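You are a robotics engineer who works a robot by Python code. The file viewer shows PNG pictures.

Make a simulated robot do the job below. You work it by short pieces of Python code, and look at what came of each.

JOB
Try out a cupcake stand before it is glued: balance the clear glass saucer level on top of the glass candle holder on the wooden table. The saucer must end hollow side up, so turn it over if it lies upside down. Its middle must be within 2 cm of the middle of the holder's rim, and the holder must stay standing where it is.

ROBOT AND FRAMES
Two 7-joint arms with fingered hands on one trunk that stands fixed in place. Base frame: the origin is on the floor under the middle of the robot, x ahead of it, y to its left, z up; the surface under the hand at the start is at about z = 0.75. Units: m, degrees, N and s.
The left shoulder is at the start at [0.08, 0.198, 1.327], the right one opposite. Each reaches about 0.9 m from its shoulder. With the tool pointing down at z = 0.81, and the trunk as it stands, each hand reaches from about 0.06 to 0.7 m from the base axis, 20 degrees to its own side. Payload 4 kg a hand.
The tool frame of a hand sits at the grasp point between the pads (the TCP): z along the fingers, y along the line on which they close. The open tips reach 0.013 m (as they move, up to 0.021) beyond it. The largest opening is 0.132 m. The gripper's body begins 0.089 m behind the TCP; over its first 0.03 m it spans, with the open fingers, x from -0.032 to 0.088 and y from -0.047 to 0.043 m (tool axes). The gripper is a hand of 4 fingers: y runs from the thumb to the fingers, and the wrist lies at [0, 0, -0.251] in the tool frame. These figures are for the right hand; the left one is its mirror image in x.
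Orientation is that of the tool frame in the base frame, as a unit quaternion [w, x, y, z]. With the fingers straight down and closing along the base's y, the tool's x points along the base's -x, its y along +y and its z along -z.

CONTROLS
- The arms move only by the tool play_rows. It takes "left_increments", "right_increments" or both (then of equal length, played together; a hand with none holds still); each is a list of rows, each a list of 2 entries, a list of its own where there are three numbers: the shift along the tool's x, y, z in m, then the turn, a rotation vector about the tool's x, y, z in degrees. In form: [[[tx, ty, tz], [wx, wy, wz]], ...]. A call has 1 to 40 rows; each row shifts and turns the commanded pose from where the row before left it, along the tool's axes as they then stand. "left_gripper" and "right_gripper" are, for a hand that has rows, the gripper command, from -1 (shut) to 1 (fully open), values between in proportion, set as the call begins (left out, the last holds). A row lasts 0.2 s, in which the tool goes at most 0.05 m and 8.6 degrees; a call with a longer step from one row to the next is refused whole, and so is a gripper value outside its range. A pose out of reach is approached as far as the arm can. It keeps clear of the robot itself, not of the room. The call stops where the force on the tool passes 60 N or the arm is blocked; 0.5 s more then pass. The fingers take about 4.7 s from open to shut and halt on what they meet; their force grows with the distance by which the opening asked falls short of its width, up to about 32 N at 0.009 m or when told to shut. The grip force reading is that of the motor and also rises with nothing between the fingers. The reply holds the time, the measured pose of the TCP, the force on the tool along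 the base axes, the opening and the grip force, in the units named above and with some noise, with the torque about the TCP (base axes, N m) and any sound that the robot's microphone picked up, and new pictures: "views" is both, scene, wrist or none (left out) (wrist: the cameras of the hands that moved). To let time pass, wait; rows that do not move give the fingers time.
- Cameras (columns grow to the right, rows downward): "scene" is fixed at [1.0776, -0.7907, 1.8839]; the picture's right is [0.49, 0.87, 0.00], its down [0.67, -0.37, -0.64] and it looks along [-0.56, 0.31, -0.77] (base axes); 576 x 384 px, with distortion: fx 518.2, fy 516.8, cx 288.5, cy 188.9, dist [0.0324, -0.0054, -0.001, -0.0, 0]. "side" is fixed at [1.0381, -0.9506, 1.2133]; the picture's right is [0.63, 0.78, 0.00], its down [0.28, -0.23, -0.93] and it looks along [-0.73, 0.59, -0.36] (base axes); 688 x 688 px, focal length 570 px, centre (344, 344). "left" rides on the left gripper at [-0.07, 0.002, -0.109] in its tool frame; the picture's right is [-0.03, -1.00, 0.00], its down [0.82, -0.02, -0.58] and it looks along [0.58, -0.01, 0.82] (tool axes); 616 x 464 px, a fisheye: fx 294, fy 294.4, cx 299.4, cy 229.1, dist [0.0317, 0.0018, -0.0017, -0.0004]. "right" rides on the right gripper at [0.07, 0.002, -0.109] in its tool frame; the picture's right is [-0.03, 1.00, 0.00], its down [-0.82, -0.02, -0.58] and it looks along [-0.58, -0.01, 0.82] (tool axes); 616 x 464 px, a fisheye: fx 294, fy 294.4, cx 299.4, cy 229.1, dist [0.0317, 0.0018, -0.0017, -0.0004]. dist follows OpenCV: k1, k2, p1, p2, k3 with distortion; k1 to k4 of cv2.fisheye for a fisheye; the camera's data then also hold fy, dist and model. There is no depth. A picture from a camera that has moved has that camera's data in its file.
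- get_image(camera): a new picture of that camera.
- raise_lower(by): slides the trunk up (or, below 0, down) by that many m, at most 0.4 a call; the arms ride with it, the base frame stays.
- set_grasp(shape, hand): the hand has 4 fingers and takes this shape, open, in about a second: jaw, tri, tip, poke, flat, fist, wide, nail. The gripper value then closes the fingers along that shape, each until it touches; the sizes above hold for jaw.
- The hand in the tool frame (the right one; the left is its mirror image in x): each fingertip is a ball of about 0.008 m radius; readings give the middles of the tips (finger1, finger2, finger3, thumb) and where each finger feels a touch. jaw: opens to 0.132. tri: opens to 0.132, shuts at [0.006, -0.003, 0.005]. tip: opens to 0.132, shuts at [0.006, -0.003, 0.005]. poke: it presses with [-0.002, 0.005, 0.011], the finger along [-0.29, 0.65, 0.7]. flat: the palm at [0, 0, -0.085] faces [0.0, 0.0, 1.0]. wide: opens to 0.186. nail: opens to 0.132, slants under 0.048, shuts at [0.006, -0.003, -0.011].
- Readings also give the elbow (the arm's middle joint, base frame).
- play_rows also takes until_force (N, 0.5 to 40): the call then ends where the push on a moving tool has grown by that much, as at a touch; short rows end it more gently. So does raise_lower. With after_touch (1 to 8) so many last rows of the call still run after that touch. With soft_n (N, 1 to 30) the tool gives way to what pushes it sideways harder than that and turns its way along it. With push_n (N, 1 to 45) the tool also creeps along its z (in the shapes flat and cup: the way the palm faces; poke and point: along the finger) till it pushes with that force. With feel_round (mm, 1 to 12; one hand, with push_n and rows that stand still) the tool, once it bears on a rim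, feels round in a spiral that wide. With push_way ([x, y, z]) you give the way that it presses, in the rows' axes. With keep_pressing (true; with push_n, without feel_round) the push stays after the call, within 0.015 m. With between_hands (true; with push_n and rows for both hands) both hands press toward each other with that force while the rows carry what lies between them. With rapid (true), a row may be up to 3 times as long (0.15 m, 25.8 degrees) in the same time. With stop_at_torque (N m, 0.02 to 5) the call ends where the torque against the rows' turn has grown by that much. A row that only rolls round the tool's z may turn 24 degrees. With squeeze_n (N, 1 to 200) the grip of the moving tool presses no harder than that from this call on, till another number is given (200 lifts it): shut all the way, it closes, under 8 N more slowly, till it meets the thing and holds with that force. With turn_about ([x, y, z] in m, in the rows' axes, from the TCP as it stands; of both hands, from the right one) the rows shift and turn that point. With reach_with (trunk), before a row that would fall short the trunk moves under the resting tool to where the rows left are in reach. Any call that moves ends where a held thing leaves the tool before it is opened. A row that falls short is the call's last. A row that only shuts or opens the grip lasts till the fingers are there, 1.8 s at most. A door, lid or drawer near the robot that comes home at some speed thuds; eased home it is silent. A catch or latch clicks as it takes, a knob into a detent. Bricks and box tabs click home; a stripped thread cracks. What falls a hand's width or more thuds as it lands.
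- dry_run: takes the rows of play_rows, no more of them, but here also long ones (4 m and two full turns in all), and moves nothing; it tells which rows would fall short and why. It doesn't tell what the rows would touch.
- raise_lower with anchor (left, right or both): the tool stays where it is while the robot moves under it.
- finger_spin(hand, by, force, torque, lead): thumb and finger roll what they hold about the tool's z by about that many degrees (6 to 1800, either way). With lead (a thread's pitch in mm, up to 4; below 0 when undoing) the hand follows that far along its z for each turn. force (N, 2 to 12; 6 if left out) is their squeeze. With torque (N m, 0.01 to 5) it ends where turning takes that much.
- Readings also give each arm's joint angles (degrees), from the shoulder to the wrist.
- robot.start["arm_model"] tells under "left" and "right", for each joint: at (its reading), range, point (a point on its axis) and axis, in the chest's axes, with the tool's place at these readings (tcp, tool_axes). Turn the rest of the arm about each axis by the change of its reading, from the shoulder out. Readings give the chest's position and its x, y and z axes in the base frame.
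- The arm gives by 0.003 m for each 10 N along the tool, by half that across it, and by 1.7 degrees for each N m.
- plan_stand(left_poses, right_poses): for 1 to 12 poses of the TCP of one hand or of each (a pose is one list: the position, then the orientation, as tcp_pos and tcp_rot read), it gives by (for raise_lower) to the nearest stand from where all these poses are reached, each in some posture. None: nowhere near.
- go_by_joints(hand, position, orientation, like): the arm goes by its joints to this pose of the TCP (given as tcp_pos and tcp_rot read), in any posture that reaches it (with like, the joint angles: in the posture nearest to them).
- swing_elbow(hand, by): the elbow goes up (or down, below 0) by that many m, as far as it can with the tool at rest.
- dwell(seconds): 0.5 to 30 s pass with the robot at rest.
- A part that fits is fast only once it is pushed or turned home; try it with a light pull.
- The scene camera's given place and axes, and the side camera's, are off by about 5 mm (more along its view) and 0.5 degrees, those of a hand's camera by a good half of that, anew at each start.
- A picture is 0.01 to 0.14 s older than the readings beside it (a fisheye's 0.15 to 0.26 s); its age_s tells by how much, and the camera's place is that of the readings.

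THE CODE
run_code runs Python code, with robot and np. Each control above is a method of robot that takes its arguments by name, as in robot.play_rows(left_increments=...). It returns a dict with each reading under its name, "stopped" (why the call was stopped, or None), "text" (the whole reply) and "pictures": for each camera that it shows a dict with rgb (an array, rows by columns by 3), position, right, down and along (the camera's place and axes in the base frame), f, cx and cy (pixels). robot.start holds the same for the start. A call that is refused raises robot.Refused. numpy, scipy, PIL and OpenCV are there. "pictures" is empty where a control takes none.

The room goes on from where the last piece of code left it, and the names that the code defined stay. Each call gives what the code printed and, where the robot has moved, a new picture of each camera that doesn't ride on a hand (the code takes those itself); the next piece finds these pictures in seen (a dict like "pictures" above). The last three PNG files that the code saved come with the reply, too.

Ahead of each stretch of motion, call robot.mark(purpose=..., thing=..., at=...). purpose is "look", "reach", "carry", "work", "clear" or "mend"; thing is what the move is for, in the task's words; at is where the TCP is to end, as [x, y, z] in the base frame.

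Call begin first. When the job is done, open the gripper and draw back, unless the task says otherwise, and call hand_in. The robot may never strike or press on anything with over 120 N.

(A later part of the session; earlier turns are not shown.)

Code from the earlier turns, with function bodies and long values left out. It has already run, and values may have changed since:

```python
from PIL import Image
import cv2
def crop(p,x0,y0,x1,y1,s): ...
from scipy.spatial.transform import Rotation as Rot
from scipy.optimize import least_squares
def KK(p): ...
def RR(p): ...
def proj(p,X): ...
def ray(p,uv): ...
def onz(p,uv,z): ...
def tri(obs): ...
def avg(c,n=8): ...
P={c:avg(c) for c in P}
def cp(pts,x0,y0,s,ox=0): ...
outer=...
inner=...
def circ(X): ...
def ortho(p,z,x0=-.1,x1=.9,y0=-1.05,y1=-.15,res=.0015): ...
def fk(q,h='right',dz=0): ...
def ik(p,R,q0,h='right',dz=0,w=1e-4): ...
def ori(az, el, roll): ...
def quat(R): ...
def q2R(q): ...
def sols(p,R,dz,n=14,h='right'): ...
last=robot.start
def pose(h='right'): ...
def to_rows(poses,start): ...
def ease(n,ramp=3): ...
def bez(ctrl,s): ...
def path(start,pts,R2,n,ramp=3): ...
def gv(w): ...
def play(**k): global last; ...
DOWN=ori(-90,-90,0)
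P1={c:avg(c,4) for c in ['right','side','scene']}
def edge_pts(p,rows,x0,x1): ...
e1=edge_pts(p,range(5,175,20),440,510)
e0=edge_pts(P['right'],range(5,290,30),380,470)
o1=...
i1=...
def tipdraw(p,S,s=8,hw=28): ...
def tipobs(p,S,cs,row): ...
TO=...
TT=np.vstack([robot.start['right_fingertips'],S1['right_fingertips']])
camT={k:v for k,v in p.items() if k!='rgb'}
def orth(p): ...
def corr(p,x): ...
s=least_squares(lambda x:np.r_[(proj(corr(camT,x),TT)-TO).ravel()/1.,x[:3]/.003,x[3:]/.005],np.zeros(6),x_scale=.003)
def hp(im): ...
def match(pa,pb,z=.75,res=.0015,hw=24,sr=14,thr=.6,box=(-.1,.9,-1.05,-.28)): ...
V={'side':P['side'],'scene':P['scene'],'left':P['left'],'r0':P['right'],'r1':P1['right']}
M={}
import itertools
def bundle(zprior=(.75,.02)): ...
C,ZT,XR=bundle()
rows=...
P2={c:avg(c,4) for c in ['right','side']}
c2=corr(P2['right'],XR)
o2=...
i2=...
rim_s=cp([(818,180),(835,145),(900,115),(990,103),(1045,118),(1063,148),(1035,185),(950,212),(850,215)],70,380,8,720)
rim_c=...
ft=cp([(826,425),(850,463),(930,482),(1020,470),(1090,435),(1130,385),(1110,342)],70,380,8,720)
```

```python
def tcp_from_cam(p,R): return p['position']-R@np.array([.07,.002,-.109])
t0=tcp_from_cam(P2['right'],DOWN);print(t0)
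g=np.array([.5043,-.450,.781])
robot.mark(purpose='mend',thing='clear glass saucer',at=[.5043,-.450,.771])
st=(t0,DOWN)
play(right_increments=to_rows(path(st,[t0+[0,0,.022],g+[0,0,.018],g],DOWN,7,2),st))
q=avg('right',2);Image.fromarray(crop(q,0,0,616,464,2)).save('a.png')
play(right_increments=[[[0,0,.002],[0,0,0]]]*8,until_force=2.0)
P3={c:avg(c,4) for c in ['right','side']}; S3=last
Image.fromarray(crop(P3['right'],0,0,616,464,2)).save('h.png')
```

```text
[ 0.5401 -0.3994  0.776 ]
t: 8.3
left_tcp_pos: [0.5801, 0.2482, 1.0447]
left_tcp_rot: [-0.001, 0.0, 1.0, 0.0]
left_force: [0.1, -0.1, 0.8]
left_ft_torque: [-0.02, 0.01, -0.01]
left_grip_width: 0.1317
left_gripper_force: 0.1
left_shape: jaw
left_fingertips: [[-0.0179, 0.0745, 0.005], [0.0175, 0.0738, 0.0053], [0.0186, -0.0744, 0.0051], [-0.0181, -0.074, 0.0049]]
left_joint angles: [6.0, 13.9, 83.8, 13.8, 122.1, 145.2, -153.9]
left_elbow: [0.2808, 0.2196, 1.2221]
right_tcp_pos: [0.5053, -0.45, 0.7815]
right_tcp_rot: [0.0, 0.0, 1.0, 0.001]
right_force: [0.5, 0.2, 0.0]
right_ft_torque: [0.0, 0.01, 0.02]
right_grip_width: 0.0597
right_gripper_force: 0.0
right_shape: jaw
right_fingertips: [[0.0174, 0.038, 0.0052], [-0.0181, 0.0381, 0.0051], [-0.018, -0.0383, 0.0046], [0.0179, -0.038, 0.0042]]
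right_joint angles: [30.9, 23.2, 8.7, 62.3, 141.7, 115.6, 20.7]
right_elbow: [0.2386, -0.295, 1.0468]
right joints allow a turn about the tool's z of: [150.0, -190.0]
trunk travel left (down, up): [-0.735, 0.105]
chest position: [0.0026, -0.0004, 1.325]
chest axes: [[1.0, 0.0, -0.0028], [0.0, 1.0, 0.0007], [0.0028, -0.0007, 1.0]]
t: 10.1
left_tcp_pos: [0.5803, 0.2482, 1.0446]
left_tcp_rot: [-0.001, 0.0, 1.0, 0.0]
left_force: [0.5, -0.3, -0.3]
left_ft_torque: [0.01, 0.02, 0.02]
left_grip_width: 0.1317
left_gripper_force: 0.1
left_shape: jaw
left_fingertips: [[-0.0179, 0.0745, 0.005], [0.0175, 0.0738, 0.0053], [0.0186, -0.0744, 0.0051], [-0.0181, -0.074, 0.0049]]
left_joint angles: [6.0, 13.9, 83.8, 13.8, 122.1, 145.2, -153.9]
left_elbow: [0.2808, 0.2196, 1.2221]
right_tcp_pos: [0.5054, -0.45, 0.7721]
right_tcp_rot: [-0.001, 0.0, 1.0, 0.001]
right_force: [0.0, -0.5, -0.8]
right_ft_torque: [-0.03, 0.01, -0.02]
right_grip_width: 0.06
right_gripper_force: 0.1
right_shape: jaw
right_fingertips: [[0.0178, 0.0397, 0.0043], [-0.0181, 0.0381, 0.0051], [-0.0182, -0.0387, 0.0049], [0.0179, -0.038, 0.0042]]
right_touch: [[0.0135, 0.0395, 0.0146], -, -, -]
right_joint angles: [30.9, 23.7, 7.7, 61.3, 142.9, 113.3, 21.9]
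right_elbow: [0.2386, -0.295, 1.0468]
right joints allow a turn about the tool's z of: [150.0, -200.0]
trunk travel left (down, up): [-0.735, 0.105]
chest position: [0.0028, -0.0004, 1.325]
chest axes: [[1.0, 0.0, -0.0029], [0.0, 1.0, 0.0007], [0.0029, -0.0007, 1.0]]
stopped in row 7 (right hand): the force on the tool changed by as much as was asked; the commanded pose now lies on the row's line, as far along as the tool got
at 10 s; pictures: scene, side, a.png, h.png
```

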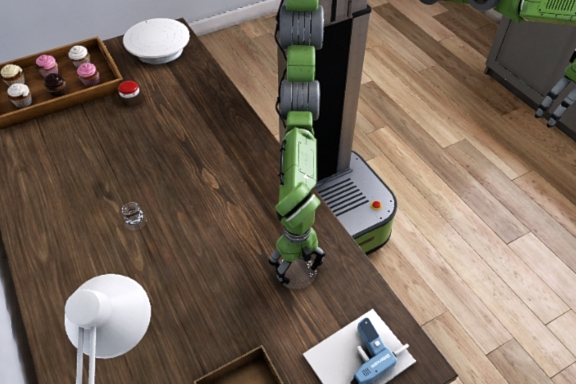

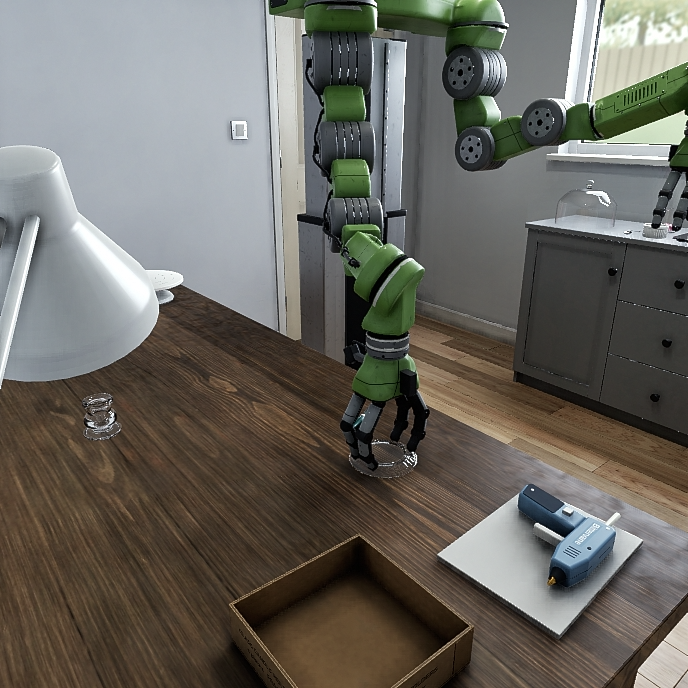

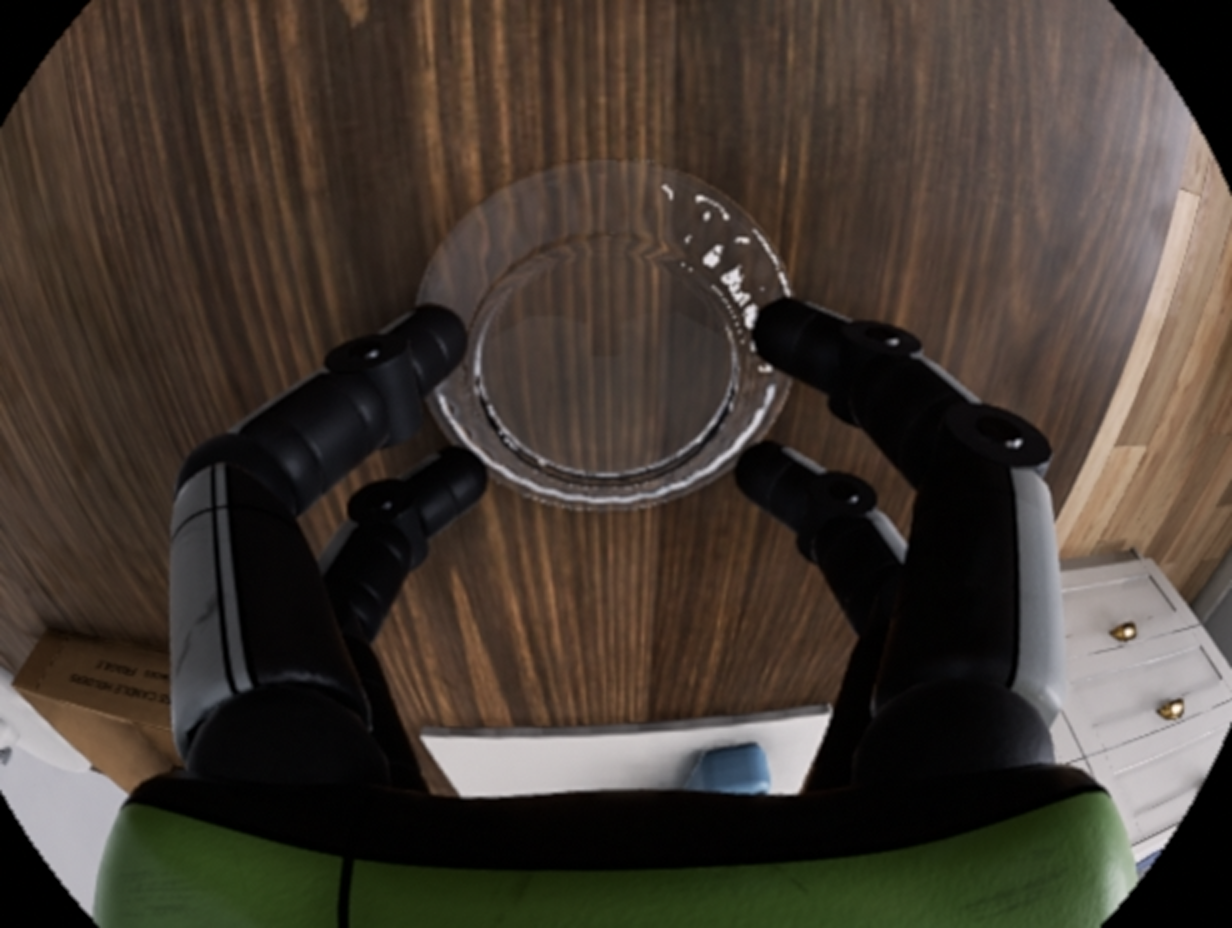

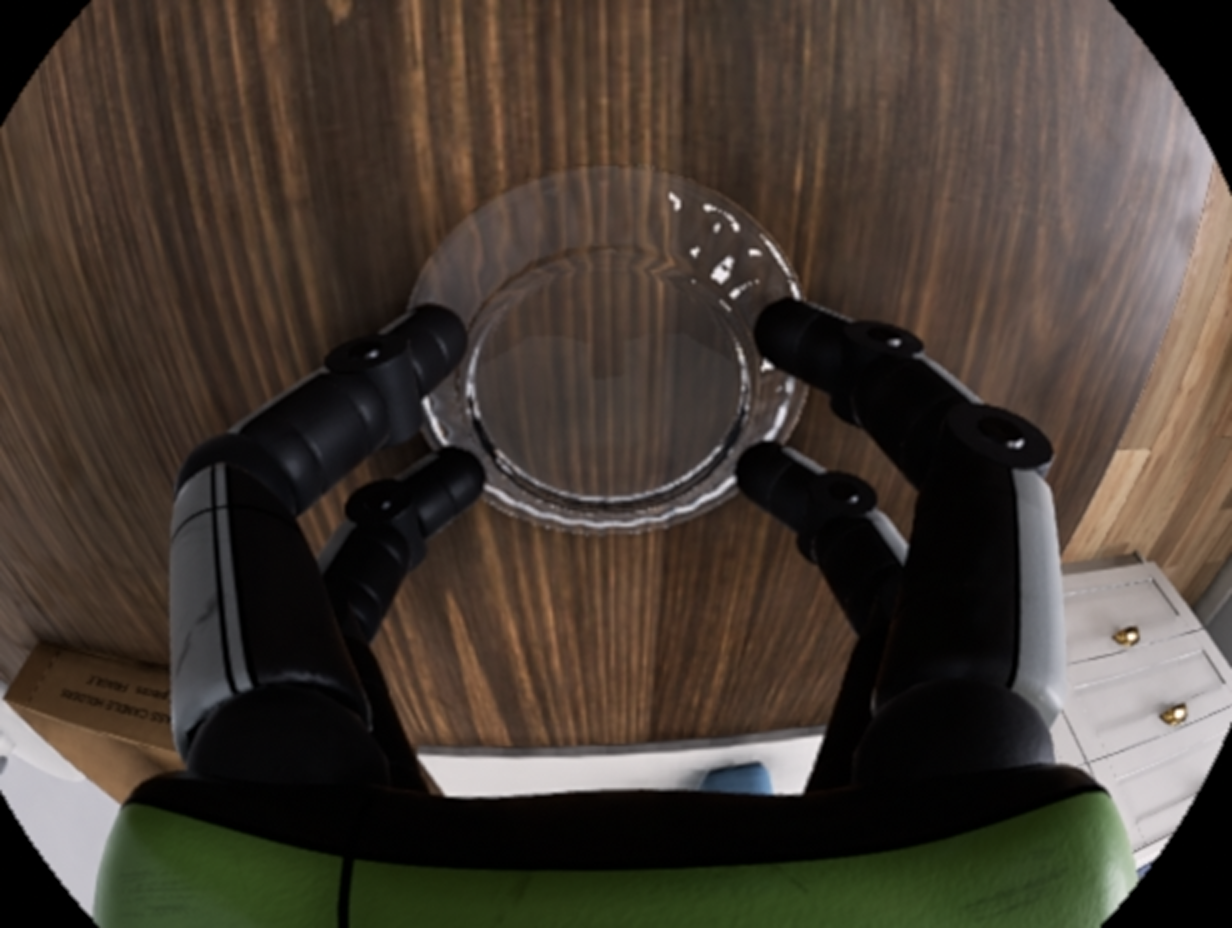

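```python
for x in [.505,.54]:
  for dz in [-.26,-.3,-.34,-.38]:
    q,e=ik(np.array([x,-.2445,.754]),ori(-90,25,0),np.array([-22,30,0,60,10,145,25.]),dz=dz);print(x,dz,q.round(),round(e,4),fk(q,dz=dz)[2][2:6].round(2).tolist())
for x in [.505,.54]:
    print(robot.plan_stand(right_poses=[[x,-.2445,.754]+quat(ori(-90,25,0)),[x,-.20,.735]+quat(ori(-90,25,0))])['text'])
```

```text
0.505 -0.26 [-23.  33. -12.  51.  -3. 164.  25.] 0.0012 [[0.16, -0.16, 0.93], [0.25, -0.13, 0.78], [0.32, -0.09, 0.72], [0.5, -0.02, 0.65]]
0.505 -0.3 [-23.  25.  -4.  60.   2. 153.  24.] 0.0 [[0.15, -0.17, 0.87], [0.23, -0.13, 0.73], [0.32, -0.1, 0.68], [0.5, -0.02, 0.65]]
0.505 -0.34 [-23.  22.  -0.  68.   6. 145.  23.] 0.0 [[0.14, -0.17, 0.83], [0.22, -0.14, 0.69], [0.31, -0.1, 0.65], [0.5, -0.02, 0.65]]
0.505 -0.38 [-23.  19.   5.  73.   9. 138.  21.] 0.0 [[0.13, -0.18, 0.79], [0.22, -0.14, 0.65], [0.32, -0.1, 0.62], [0.5, -0.02, 0.65]]
0.54 -0.26 [-22.  42. -12.  34.   0. 164.  33.] 0.0057 [[0.19, -0.16, 0.94], [0.29, -0.11, 0.82], [0.36, -0.09, 0.74], [0.54, -0.02, 0.65]]
0.54 -0.3 [-22.  34.  -5.  47.   3. 155.  29.] 0.0 [[0.17, -0.16, 0.89], [0.27, -0.12, 0.76], [0.35, -0.09, 0.7], [0.54, -0.02, 0.65]]
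0.54 -0.34 [-22.  29.  -2.  57.   7. 145.  27.] 0.0 [[0.16, -0.17, 0.84], [0.26, -0.13, 0.71], [0.35, -0.09, 0.66], [0.54, -0.02, 0.65]]
0.54 -0.38 [-22.  27.   1.  66.  10. 138.  25.] 0.0 [[0.15, -0.17, 0.8], [0.25, -0.13, 0.67], [0.35, -0.09, 0.64], [0.54, -0.02, 0.65]]
by: -0.5
by: -0.6
at 10 s; pictures: scene, side
```

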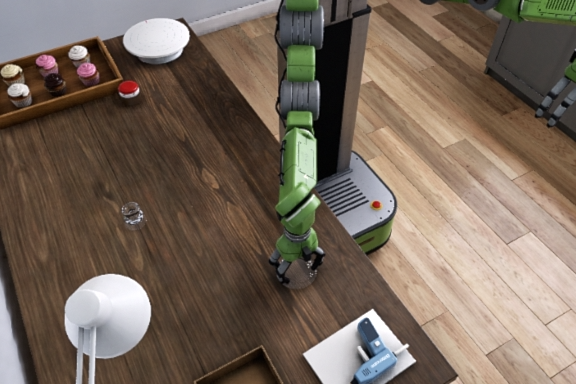

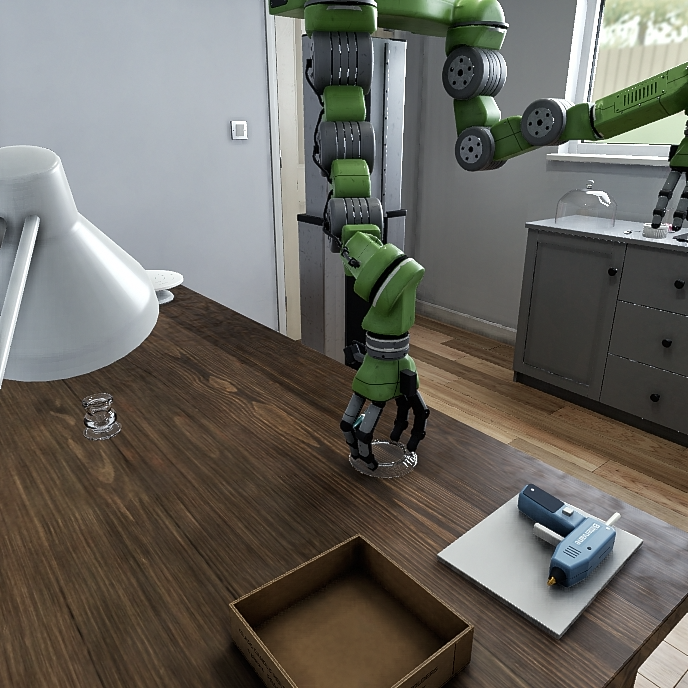

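```python
import time
for x in [.47,.505,.54]:
  for az,el in [(-90,25),(-90,15),(-90,0),(-80,25),(-75,20)]:
    print(x,az,el,robot.plan_stand(right_poses=[[x,-.2445,.754]+quat(ori(az,el,0))])['text'])
# the same pose, raised in place of lowering the trunk
for dz in [.3,.36,.42]:
    st=pose();ps=[(np.array([.505,-.2875,.772]),DOWN)];ps+=path(ps[-1],[[.505,-.2875,.85],[.505,-.21,.74+dz]],ori(-90,25,0),20);ps.append((np.array([.505,-.2445,.754+dz]),ori(-90,25,0)))
    print(dz,robot.dry_run(right_increments=to_rows(ps,st))['text'])
```

```text
0.47 -90 25 by: -0.4
0.47 -90 15 by: -0.4
0.47 -90 0 by: -0.3
0.47 -80 25 by: -0.4
0.47 -75 20 by: -0.3
0.505 -90 25 by: -0.5
0.505 -90 15 by: -0.5
0.505 -90 0 by: -0.4
0.505 -80 25 by: -0.4
0.505 -75 20 by: -0.4
0.54 -90 25 by: -0.6
0.54 -90 15 by: -0.5
0.54 -90 0 by: -0.5
0.54 -80 25 by: -0.5
0.54 -75 20 by: -0.4
0.3 right hand would fall short: row 18, 19, 20, 21 (row 18: joint 6 at its end (1 is at the shoulder); short by 0.006 m and 2.0 degrees; another posture of the arm reaches the last pose; with reach_with the robot looks for a place from which the rows are in reach)
right fingertips at the last pose, as now bent (base frame): [[0.486, -0.265, 1.02], [0.522, -0.265, 1.021], [0.522, -0.232, 1.091], [0.486, -0.232, 1.09]]
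0.36 every row is in reach
right fingertips at the last pose, as now bent (base frame): [[0.486, -0.265, 1.08], [0.522, -0.265, 1.081], [0.521, -0.232, 1.151], [0.485, -0.232, 1.15]]
0.42 every row is in reach
right fingertips at the last pose, as now bent (base frame): [[0.485, -0.265, 1.14], [0.521, -0.264, 1.141], [0.521, -0.232, 1.211], [0.485, -0.232, 1.21]]
at 10 s; pictures: scene, side
```

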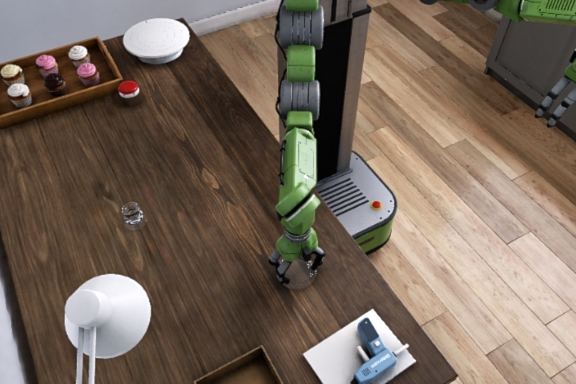

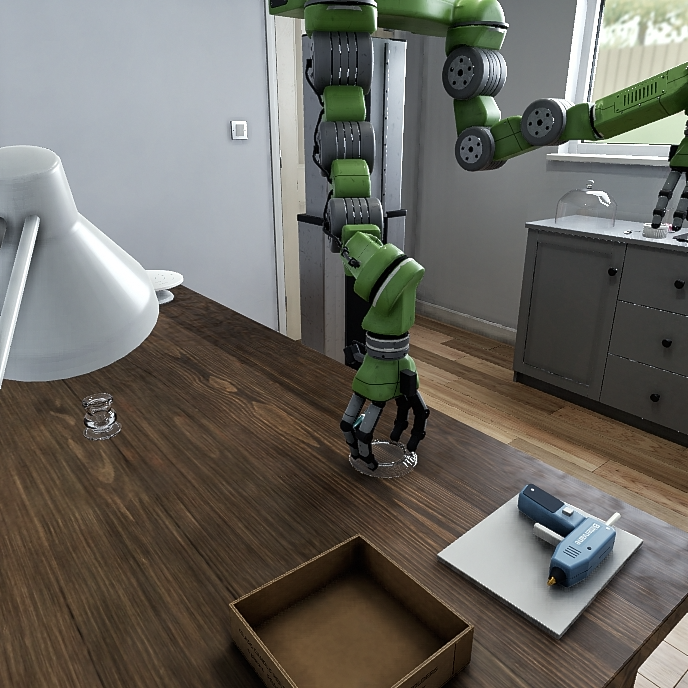

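```python
robot.mark(purpose='work',thing='clear glass saucer',at=[.50,-.288,.771])
st=(np.array([.505,-.45,.772]),DOWN)
play(right_increments=to_rows(path(st,[[.50,-.288,.772]],DOWN,16,4),st),push_n=3)
P4={c:avg(c,4) for c in ['right','side','left']}; S4=last
Image.fromarray(crop(P4['right'],0,0,616,464,2)).save('h.png')
```

```text
t: 13.7
left_tcp_pos: [0.5797, 0.2488, 1.0447]
left_tcp_rot: [-0.001, 0.0, 1.0, -0.001]
left_force: [-0.2, -0.4, -0.1]
left_ft_torque: [0.0, 0.0, 0.0]
left_grip_width: 0.1317
left_gripper_force: 0.0
left_shape: jaw
left_fingertips: [[-0.0179, 0.0745, 0.005], [0.0175, 0.0738, 0.0053], [0.0186, -0.0744, 0.0051], [-0.0181, -0.074, 0.0049]]
left_joint angles: [6.0, 13.9, 83.7, 13.8, 122.1, 145.1, -153.9]
left_elbow: [0.2808, 0.2196, 1.2221]
right_tcp_pos: [0.4998, -0.2878, 0.7724]
right_tcp_rot: [0.001, 0.002, 1.0, -0.003]
right_force: [0.0, -1.9, 3.5]
right_ft_torque: [-0.18, -0.04, -0.03]
right_grip_width: 0.0597
right_gripper_force: 0.0
right_shape: jaw
right_fingertips: [[0.0183, 0.038, 0.0046], [-0.0181, 0.0381, 0.0051], [-0.0177, -0.0378, 0.0052], [0.0179, -0.038, 0.0042]]
right_touch: [-, -, [-0.0145, -0.0392, 0.0138], [0.0148, -0.0311, 0.0081]]
right_joint angles: [12.0, 8.4, 12.9, 77.2, 138.0, 121.5, 36.2]
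right_elbow: [0.197, -0.2211, 1.0147]
right joints allow a turn about the tool's z of: [130.0, -210.0]
trunk travel left (down, up): [-0.735, 0.105]
chest position: [0.0027, -0.0004, 1.3248]
chest axes: [[1.0, -0.0001, -0.0022], [0.0001, 1.0, 0.0001], [0.0022, -0.0001, 1.0]]
at 14 s; pictures: scene, side, h.png
```

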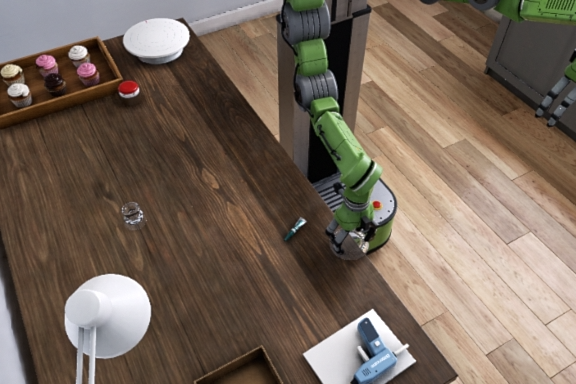

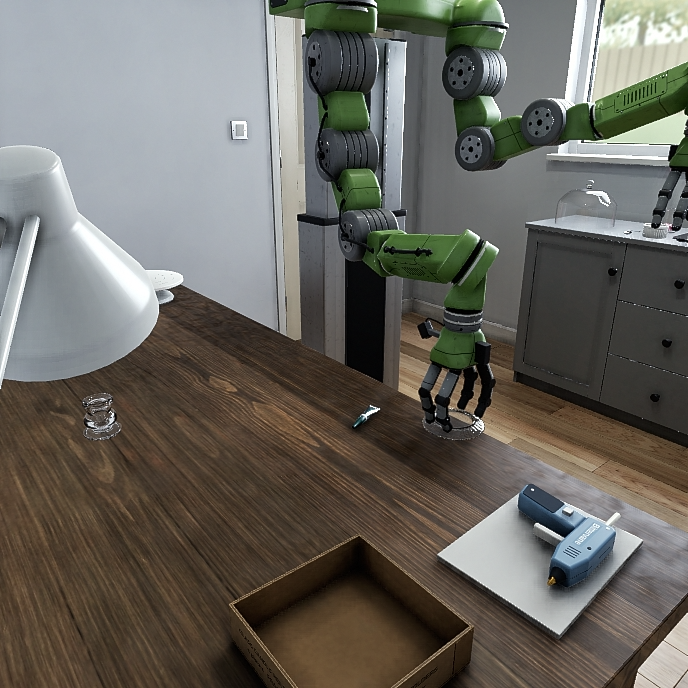

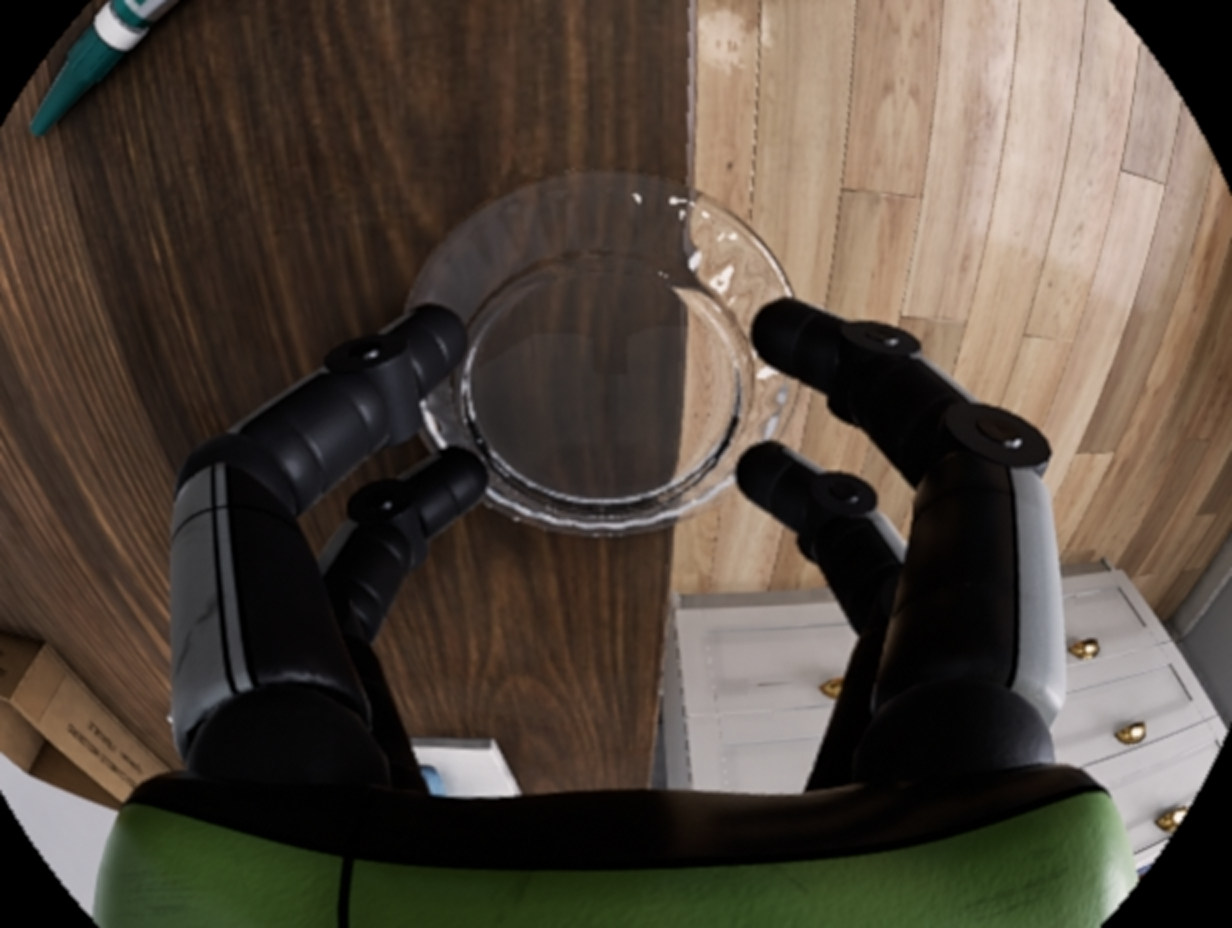

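```python
c4=corr(P4['right'],XR)
o4=cp([(405,305),(440,243),(510,192),(605,171),(695,189),(760,235),(795,295),(800,400),(785,440),(720,505),(670,527),(600,536),(515,520),(430,440)],0,0,2)
SC=circ(onz(c4,o4,.752));print(SC)
print(onz(c4,edge_pts(P4['right'],list(range(5,85,20))+[272,285],320,370),.75)[:,1])
def sim(poses,dzs,q0,step=2):
    q=np.array(q0,float)
    for i,((p_,R_),dz) in enumerate(zip(poses,dzs)):
        q,e=ik(p_,R_,q,dz=dz,w=1e-3)
        if i%step==0 or i==len(poses)-1: print(i,p_.round(3),round(dz,2),q.round(),round(e,4),fk(q,dz=dz)[2][2:6].round(2).tolist())
    return q
RP=ori(-90,25,0)
st=pose()
ps=path(st,[st[0]+[0,0,.14],[.5,-.20,.95],[.5,-.19,1.11]],RP,20)
q=sim(ps,[0]*20,last['right_joint angles'])
print('alt')
ps=path(st,[st[0]+[0,0,.06],[.5,-.19,.80]],ori(-90,-30,0),10)
q=sim(ps,[0]*10,last['right_joint angles'])
q=sim([ps[-1]]*4,[-.1,-.2,-.3,-.38],q,1)
```

```text
[ 0.4998 -0.289   0.0511  0.0005]
[-0.2705 -0.2703 -0.2706 -0.2704 -0.2692 -0.2692]
0 [ 0.5   -0.288  0.78 ] 0 [ 11.   8.  13.  78. 135. 122.  37.] 0.0 [[0.1, -0.2, 1.16], [0.2, -0.22, 1.02], [0.3, -0.24, 1.0], [0.5, -0.28, 1.03]]
2 [ 0.5   -0.285  0.816] 0 [  4.   5.  18.  81. 120. 129.  36.] 0.0 [[0.1, -0.2, 1.16], [0.2, -0.21, 1.02], [0.3, -0.21, 1.01], [0.5, -0.23, 1.06]]
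4 [ 0.5   -0.277  0.853] 0 [ -4.   4.  23.  80. 102. 136.  35.] 0.0 [[0.09, -0.2, 1.16], [0.2, -0.19, 1.02], [0.3, -0.18, 1.02], [0.5, -0.17, 1.08]]
6 [ 0.5   -0.265  0.887] 0 [-12.   3.  27.  76.  84. 143.  33.] 0.0 [[0.09, -0.2, 1.16], [0.2, -0.17, 1.03], [0.31, -0.15, 1.02], [0.5, -0.11, 1.08]]
8 [ 0.5   -0.25   0.918] 0 [-19.   5.  30.  69.  66. 149.  31.] 0.0 [[0.09, -0.19, 1.16], [0.21, -0.15, 1.04], [0.31, -0.12, 1.03], [0.5, -0.05, 1.08]]
10 [ 0.5   -0.235  0.949] 0 [-24.   7.  32.  59.  49. 155.  27.] 0.0 [[0.1, -0.19, 1.16], [0.22, -0.14, 1.05], [0.31, -0.09, 1.03], [0.5, -0.01, 1.06]]
12 [ 0.5   -0.22   0.982] 0 [-28.   9.  35.  48.  31. 163.  22.] 0.0 [[0.1, -0.19, 1.16], [0.23, -0.12, 1.06], [0.32, -0.07, 1.03], [0.5, 0.02, 1.04]]
14 [ 0.5   -0.206  1.019] 0 [-30.  10.  61.   2.  26. 164.  35.] 0.0028 [[0.11, -0.18, 1.16], [0.25, -0.1, 1.14], [0.33, -0.06, 1.08], [0.5, 0.04, 1.02]]
16 [ 0.5   -0.196  1.061] 0 [-30.  31. -11.  72.   1. 164.   7.] 0.0076 [[0.15, -0.15, 1.18], [0.23, -0.11, 1.04], [0.32, -0.06, 1.0], [0.5, 0.05, 1.01]]
18 [ 0.5   -0.191  1.101] 0 [-30.  31. -12.  71.  -6. 160.   7.] 0.0 [[0.16, -0.15, 1.18], [0.23, -0.11, 1.04], [0.32, -0.06, 1.0], [0.5, 0.04, 1.0]]
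19 [ 0.5  -0.19  1.11] 0 [-29.  31. -12.  72.  -6. 157.   8.] 0.0 [[0.16, -0.16, 1.18], [0.23, -0.11, 1.04], [0.32, -0.06, 1.0], [0.5, 0.04, 1.0]]
alt
0 [ 0.5   -0.288  0.777] 0 [ 10.   8.  13.  77. 135. 122.  38.] 0.0 [[0.1, -0.2, 1.16], [0.2, -0.22, 1.02], [0.3, -0.24, 1.0], [0.5, -0.28, 1.03]]
2 [ 0.5   -0.282  0.797] 0 [  2.   6.  15.  79. 121. 124.  42.] 0.0 [[0.1, -0.2, 1.16], [0.19, -0.2, 1.02], [0.3, -0.21, 1.0], [0.5, -0.22, 1.04]]
4 [ 0.5   -0.263  0.809] 0 [ -8.   7.  15.  76. 105. 127.  48.] 0.0 [[0.1, -0.2, 1.16], [0.2, -0.18, 1.02], [0.3, -0.17, 1.0], [0.5, -0.14, 1.03]]
6 [ 0.5   -0.233  0.81 ] 0 [-19.  13.  12.  66.  90. 130.  57.] 0.0 [[0.12, -0.19, 1.16], [0.21, -0.15, 1.02], [0.3, -0.12, 0.99], [0.5, -0.05, 0.99]]
8 [ 0.5   -0.198  0.803] 0 [-27.  25.   3.  48.  81. 131.  69.] 0.0 [[0.14, -0.17, 1.17], [0.24, -0.12, 1.04], [0.32, -0.08, 0.99], [0.5, 0.01, 0.94]]
9 [ 0.5  -0.19  0.8 ] 0 [-28.  29.   1.  43.  81. 131.  73.] 0.0 [[0.15, -0.16, 1.18], [0.25, -0.11, 1.05], [0.33, -0.07, 0.99], [0.5, 0.03, 0.93]]
0 [ 0.5  -0.19  0.8 ] -0.1 [-28.  11.  32.  47.  60. 152.  42.] 0.0 [[0.11, -0.18, 1.06], [0.23, -0.12, 0.96], [0.32, -0.07, 0.93], [0.5, 0.03, 0.93]]
1 [ 0.5  -0.19  0.8 ] -0.2 [-28.   0.  66.  31.  46. 164.  24.] 0.0 [[0.08, -0.2, 0.96], [0.23, -0.12, 0.92], [0.32, -0.07, 0.9], [0.5, 0.03, 0.93]]
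2 [ 0.5  -0.19  0.8 ] -0.3 [-28.   2.  95.   2.  45. 164.  22.] 0.0039 [[0.08, -0.2, 0.86], [0.23, -0.12, 0.91], [0.32, -0.07, 0.89], [0.5, 0.03, 0.92]]
3 [ 0.5  -0.19  0.8 ] -0.38 [-27.   9.  95.   2.  40. 164.  13.] 0.0338 [[0.11, -0.19, 0.78], [0.24, -0.12, 0.86], [0.33, -0.07, 0.85], [0.51, 0.02, 0.91]]
at 14 s; pictures: none, as the robot has not moved
```

```python
st=pose()
mid=(np.array([.5,-.225,.90]),ori(-90,-4,0))
ps=[(st[0]+[0,0,.004],st[1]),(st[0]+[0,0,.016],st[1])]
ps+=path(ps[-1],[ps[-1][0]+[0,0,.09],mid[0]],mid[1],12,2)
q=sim(ps,[0]*len(ps),last['right_joint angles'])
q=sim([mid]*6,[-.06,-.12,-.18,-.24,-.3,-.36],q,1)
ps2=path(mid,[[.5,-.17,.80],[.5,-.205,.736]],RP,8)
q=sim(ps2,[-.36]*8,q)
rows=to_rows(ps,st);print(np.abs(np.array(rows)).max(0))
T=np.array(last['right_fingertips']);print([round((T@R.T+p_)[:,2].min(),3) for p_,R in ps])
print(robot.dry_run(right_increments=to_rows(ps+[(mid[0]+[0,0,.36],mid[1])]+[(a+[0,0,.36],b) for a,b in ps2],st))['text'])
```

```text
0 [ 0.5   -0.288  0.776] 0 [ 12.   9.  13.  77. 138. 122.  36.] 0.0 [[0.11, -0.2, 1.16], [0.2, -0.22, 1.02], [0.3, -0.24, 1.0], [0.5, -0.29, 1.03]]
2 [ 0.5   -0.288  0.796] 0 [ 10.   7.  16.  79. 131. 126.  35.] 0.0 [[0.1, -0.2, 1.16], [0.2, -0.22, 1.02], [0.3, -0.24, 1.0], [0.5, -0.27, 1.05]]
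4 [ 0.5   -0.285  0.826] 0 [  0.   5.  19.  81. 112. 130.  38.] 0.0 [[0.09, -0.2, 1.16], [0.2, -0.2, 1.02], [0.3, -0.2, 1.01], [0.5, -0.2, 1.06]]
6 [ 0.5   -0.277  0.851] 0 [ -9.   5.  20.  77.  94. 134.  40.] 0.0 [[0.09, -0.2, 1.16], [0.2, -0.18, 1.02], [0.3, -0.16, 1.01], [0.5, -0.13, 1.06]]
8 [ 0.5   -0.266  0.871] 0 [-17.   8.  19.  70.  77. 137.  43.] 0.0 [[0.1, -0.19, 1.16], [0.21, -0.16, 1.03], [0.3, -0.13, 1.0], [0.5, -0.07, 1.03]]
10 [ 0.5   -0.25   0.887] 0 [-23.  13.  16.  58.  60. 142.  46.] 0.0 [[0.12, -0.18, 1.16], [0.22, -0.14, 1.03], [0.31, -0.1, 0.99], [0.5, -0.02, 0.99]]
12 [ 0.5   -0.231  0.898] 0 [-27.  24.   9.  41.  45. 150.  50.] 0.0 [[0.14, -0.17, 1.17], [0.25, -0.11, 1.05], [0.32, -0.07, 0.99], [0.5, 0.02, 0.93]]
13 [ 0.5   -0.225  0.9  ] 0 [-28.  28.   6.  35.  41. 152.  51.] 0.0 [[0.15, -0.16, 1.18], [0.26, -0.1, 1.06], [0.33, -0.07, 0.99], [0.5, 0.03, 0.92]]
0 [ 0.5   -0.225  0.9  ] -0.06 [-28.  16.  22.  44.  28. 160.  30.] 0.0 [[0.12, -0.18, 1.11], [0.24, -0.11, 1.0], [0.32, -0.07, 0.95], [0.5, 0.03, 0.92]]
1 [ 0.5   -0.225  0.9  ] -0.12 [-28.   8.  38.  44.  20. 164.  17.] 0.0 [[0.1, -0.19, 1.04], [0.23, -0.12, 0.95], [0.32, -0.07, 0.92], [0.5, 0.03, 0.92]]
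2 [ 0.5   -0.225  0.9  ] -0.18 [-28.  16.  19.  71.  12. 164.  -0.] 0.0002 [[0.12, -0.18, 0.99], [0.23, -0.12, 0.87], [0.32, -0.07, 0.86], [0.5, 0.03, 0.92]]
3 [ 0.5   -0.225  0.9  ] -0.24 [-28.  17.  23.  75.  11. 160.  -7.] 0.0 [[0.12, -0.18, 0.93], [0.24, -0.11, 0.82], [0.33, -0.06, 0.83], [0.5, 0.03, 0.92]]
4 [ 0.5   -0.225  0.9  ] -0.3 [-28.  19.  27.  78.  11. 155. -12.] 0.0 [[0.13, -0.17, 0.87], [0.26, -0.1, 0.78], [0.35, -0.06, 0.8], [0.5, 0.03, 0.92]]
5 [ 0.5   -0.225  0.9  ] -0.36 [-28.  23.  30.  78.  12. 150. -16.] 0.0 [[0.14, -0.17, 0.81], [0.28, -0.09, 0.74], [0.36, -0.05, 0.78], [0.5, 0.03, 0.92]]
0 [ 0.5   -0.219  0.889] -0.36 [-29.  22.  29.  77.  11. 150. -14.] 0.0 [[0.14, -0.17, 0.81], [0.27, -0.09, 0.74], [0.36, -0.05, 0.77], [0.5, 0.03, 0.9]]
2 [ 0.5   -0.198  0.837] -0.36 [-31.  20.  23.  73.   6. 153.  -6.] 0.0 [[0.13, -0.17, 0.81], [0.25, -0.1, 0.71], [0.34, -0.04, 0.72], [0.5, 0.05, 0.81]]
4 [ 0.5   -0.192  0.783] -0.36 [-31.  19.  17.  66.   0. 155.   3.] 0.0 [[0.13, -0.17, 0.81], [0.24, -0.11, 0.69], [0.33, -0.05, 0.68], [0.5, 0.05, 0.72]]
6 [ 0.5   -0.201  0.743] -0.36 [-28.  19.  11.  59.  -4. 157.  10.] 0.0 [[0.13, -0.17, 0.81], [0.23, -0.12, 0.68], [0.32, -0.07, 0.65], [0.5, 0.03, 0.64]]
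7 [ 0.5   -0.205  0.736] -0.36 [-28.  19.  10.  57.  -5. 158.  12.] 0.0 [[0.13, -0.17, 0.81], [0.23, -0.12, 0.68], [0.32, -0.07, 0.64], [0.5, 0.02, 0.63]]
[[0.     0.0021 0.0153]
 [7.7869 0.0072 0.0246]]
[np.float64(0.771), np.float64(0.783), np.float64(0.789), np.float64(0.799), np.float64(0.808), np.float64(0.817), np.float64(0.824), np.float64(0.832), np.float64(0.838), np.float64(0.844), np.float64(0.85), np.float64(0.855), np.float64(0.859), np.float64(0.862)]
every row is in reach
right fingertips at the last pose, as now bent (base frame): [[0.481, -0.227, 1.062], [0.517, -0.227, 1.062], [0.517, -0.196, 1.131], [0.481, -0.196, 1.131]]
at 14 s; pictures: scene, side
```

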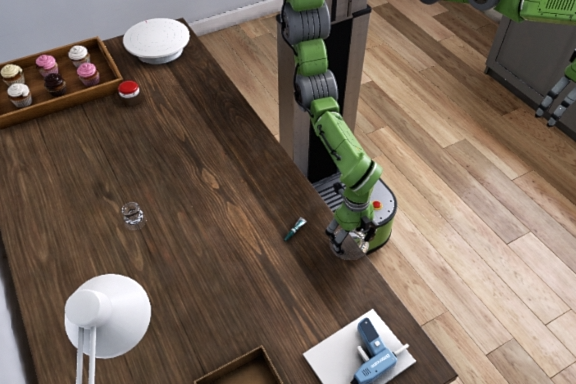

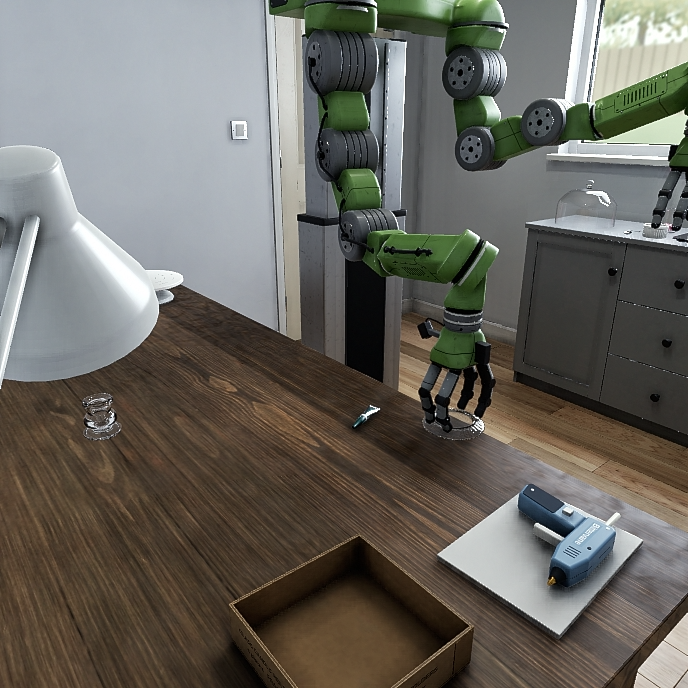

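```python
st=pose()
mid=(np.array([.5,-.28,.885]),ori(-90,-4,0))
ps=[(st[0]+[0,0,.004],st[1]),(st[0]+[0,0,.014],st[1])]
ps+=path(ps[-1],[ps[-1][0]+[0,0,.08],mid[0]],mid[1],12,2)
rows=to_rows(ps,st)
d=robot.dry_run(right_increments=to_rows(ps+[(mid[0]+[0,0,.36],mid[1])],st))['text'];print(d)
assert d.startswith('every')
robot.mark(purpose='reach',thing='clear glass saucer',at=mid[0].tolist())
play(right_increments=rows)
P5={c:avg(c,2) for c in ['right']}; S5=last
Image.fromarray(crop(P5['right'],0,0,616,464,2)).save('h.png')
if not last['stopped']:
    last=robot.raise_lower(by=-.36,anchor='right');print(last['text'])
```

```text
every row is in reach
right fingertips at the last pose, as now bent (base frame): [[0.481, -0.285, 1.205], [0.517, -0.285, 1.205], [0.517, -0.291, 1.281], [0.481, -0.291, 1.281]]
t: 17.1
left_tcp_pos: [0.5785, 0.2503, 1.0455]
left_tcp_rot: [-0.001, 0.0, 1.0, -0.001]
left_force: [0.7, -0.6, -0.3]
left_ft_torque: [0.0, 0.01, -0.02]
left_grip_width: 0.1317
left_gripper_force: 0.0
left_shape: jaw
left_fingertips: [[-0.0179, 0.0745, 0.005], [0.0175, 0.0738, 0.0053], [0.0186, -0.0744, 0.0051], [-0.0181, -0.074, 0.0049]]
left_joint angles: [6.0, 13.8, 83.8, 13.8, 122.1, 145.2, -153.9]
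left_elbow: [0.2808, 0.2196, 1.2221]
right_tcp_pos: [0.499, -0.2803, 0.8838]
right_tcp_rot: [0.0, -0.002, 0.734, -0.68]
right_force: [1.1, -0.2, 0.3]
right_ft_torque: [0.0, 0.0, 0.0]
right_grip_width: 0.0594
right_gripper_force: 0.0
right_shape: jaw
right_fingertips: [[0.0183, 0.038, 0.0046], [-0.0181, 0.0381, 0.0051], [-0.0177, -0.0378, 0.0052], [0.0179, -0.038, 0.0042]]
right_joint angles: [-21.9, 21.8, 5.8, 43.5, 47.8, 139.9, 57.9]
right_elbow: [0.2383, -0.1327, 1.0366]
right joints allow a turn about the tool's z of: [110.0, -240.0]
trunk travel left (down, up): [-0.735, 0.105]
chest position: [0.0039, -0.0001, 1.3245]
chest axes: [[1.0, 0.0, -0.0026], [0.0, 1.0, -0.0004], [0.0026, 0.0004, 1.0]]
t: 24.1
left_tcp_pos: [0.579, 0.2494, 0.8643]
left_tcp_rot: [-0.001, 0.0, 1.0, -0.001]
left_force: [0.4, 0.2, -0.4]
left_ft_torque: [0.0, 0.0, 0.0]
left_grip_width: 0.1317
left_gripper_force: 0.0
left_shape: jaw
left_fingertips: [[-0.0179, 0.0745, 0.005], [0.0175, 0.0738, 0.0053], [0.0186, -0.0744, 0.0051], [-0.0181, -0.074, 0.0049]]
left_joint angles: [6.0, 12.3, 80.3, 18.8, 122.3, 144.9, -153.7]
left_elbow: [0.2798, 0.2165, 1.0427]
right_tcp_pos: [0.5003, -0.2807, 0.8849]
right_tcp_rot: [0.0, -0.001, 0.733, -0.681]
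right_force: [0.7, -0.6, 0.8]
right_ft_torque: [0.0, -0.01, 0.0]
right_grip_width: 0.0594
right_gripper_force: 0.0
right_shape: jaw
right_fingertips: [[0.0183, 0.038, 0.0046], [-0.0181, 0.0381, 0.0051], [-0.0177, -0.0378, 0.0052], [0.0179, -0.038, 0.0042]]
right_joint angles: [-21.9, 10.9, 17.7, 75.5, 30.0, 146.5, 17.6]
right_elbow: [0.2139, -0.1466, 0.8662]
right hand out of reach, approached as far as the arm can: row 1
trunk travel left (down, up): [-0.57, 0.27]
chest position: [0.0027, 0.0002, 1.1602]
chest axes: [[1.0, 0.0, -0.0026], [0.0, 1.0, -0.0005], [0.0026, 0.0005, 1.0]]
at 24 s; pictures: scene, side, h.png
```

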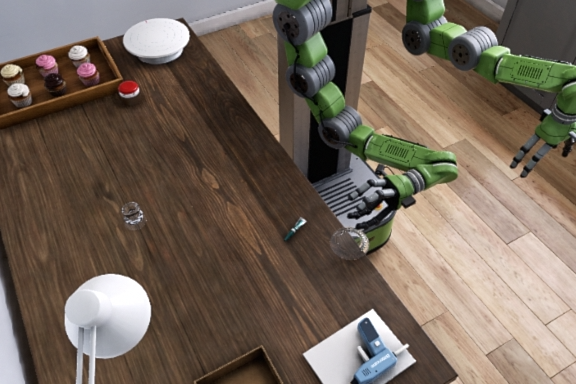

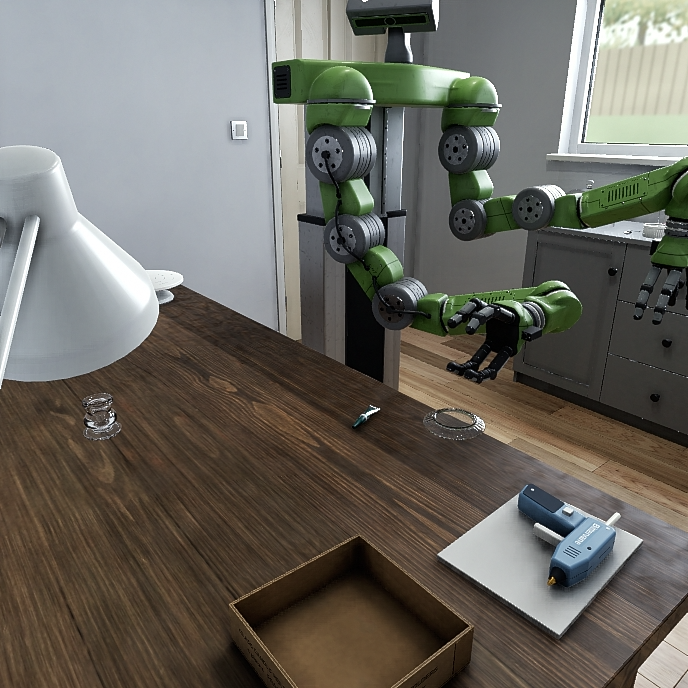

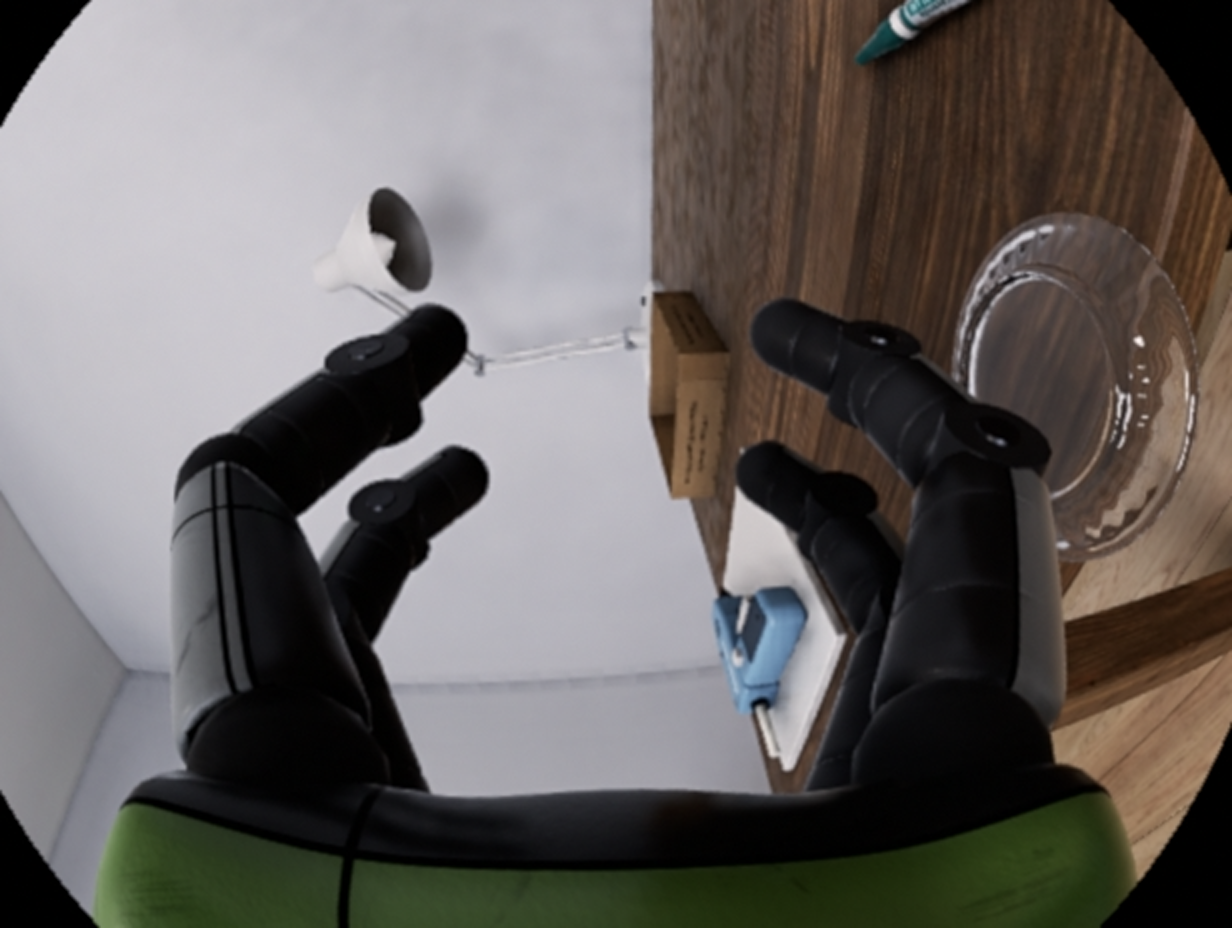

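```python
c5=corr(P5['right'],XR)
o5=cp([(955,360),(965,295),(1000,240),(1060,213),(1120,228),(1165,280),(1195,360),(1195,430),(1175,495),(1130,543),(1075,562)],0,0,2)
for z in[.75,.752,.754]:print(circ(onz(c5,o5,z)))
G=np.array([.4998,-.289+.0385,.7565])-.005*RP[:,2];print(G)
pre=G-.05*RP[:,2];print(pre)
st=pose();D=.20
ps=path(st,[pre+[0,0,D]],RP,7,2)
rows=to_rows(ps,st)
print(robot.dry_run(right_increments=to_rows(ps+[(G+[0,0,D],RP)],st))['text'])
q=sim(ps+[(G+[0,0,D],RP)],[-.165]*8,last['right_joint angles'])
```

```text
[ 0.5005 -0.2901  0.0522  0.0006]
[ 0.4996 -0.2884  0.0515  0.0006]
[ 0.4986 -0.2868  0.0507  0.0006]
[ 0.4998 -0.246   0.7544]
[ 0.4998 -0.2007  0.7333]
every row is in reach
right fingertips at the last pose, as now bent (base frame): [[0.481, -0.267, 0.921], [0.517, -0.267, 0.921], [0.517, -0.235, 0.99], [0.481, -0.235, 0.99]]
0 [ 0.5   -0.274  0.889] -0.17 [-23.  12.  17.  73.  27. 148.  18.] 0.0 [[0.11, -0.18, 1.0], [0.22, -0.14, 0.87], [0.31, -0.1, 0.85], [0.5, -0.02, 0.9]]
2 [ 0.5   -0.247  0.905] -0.17 [-25.  15.  14.  67.  16. 151.  16.] 0.0 [[0.12, -0.18, 1.0], [0.22, -0.13, 0.87], [0.31, -0.09, 0.85], [0.5, 0.0, 0.87]]
4 [ 0.5   -0.221  0.921] -0.17 [-27.  18.  11.  62.   4. 155.  13.] 0.0 [[0.13, -0.17, 1.0], [0.23, -0.12, 0.87], [0.32, -0.08, 0.84], [0.5, 0.02, 0.84]]
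6 [ 0.5   -0.201  0.933] -0.17 [-28.  21.   8.  59.  -6. 158.  11.] 0.0 [[0.13, -0.17, 1.0], [0.23, -0.12, 0.88], [0.32, -0.07, 0.84], [0.5, 0.03, 0.83]]
7 [ 0.5   -0.246  0.954] -0.17 [-23.  14.  13.  66.   7. 141.  22.] 0.0 [[0.12, -0.18, 1.0], [0.22, -0.14, 0.87], [0.31, -0.1, 0.84], [0.5, -0.02, 0.85]]
at 24 s; pictures: scene, side
```

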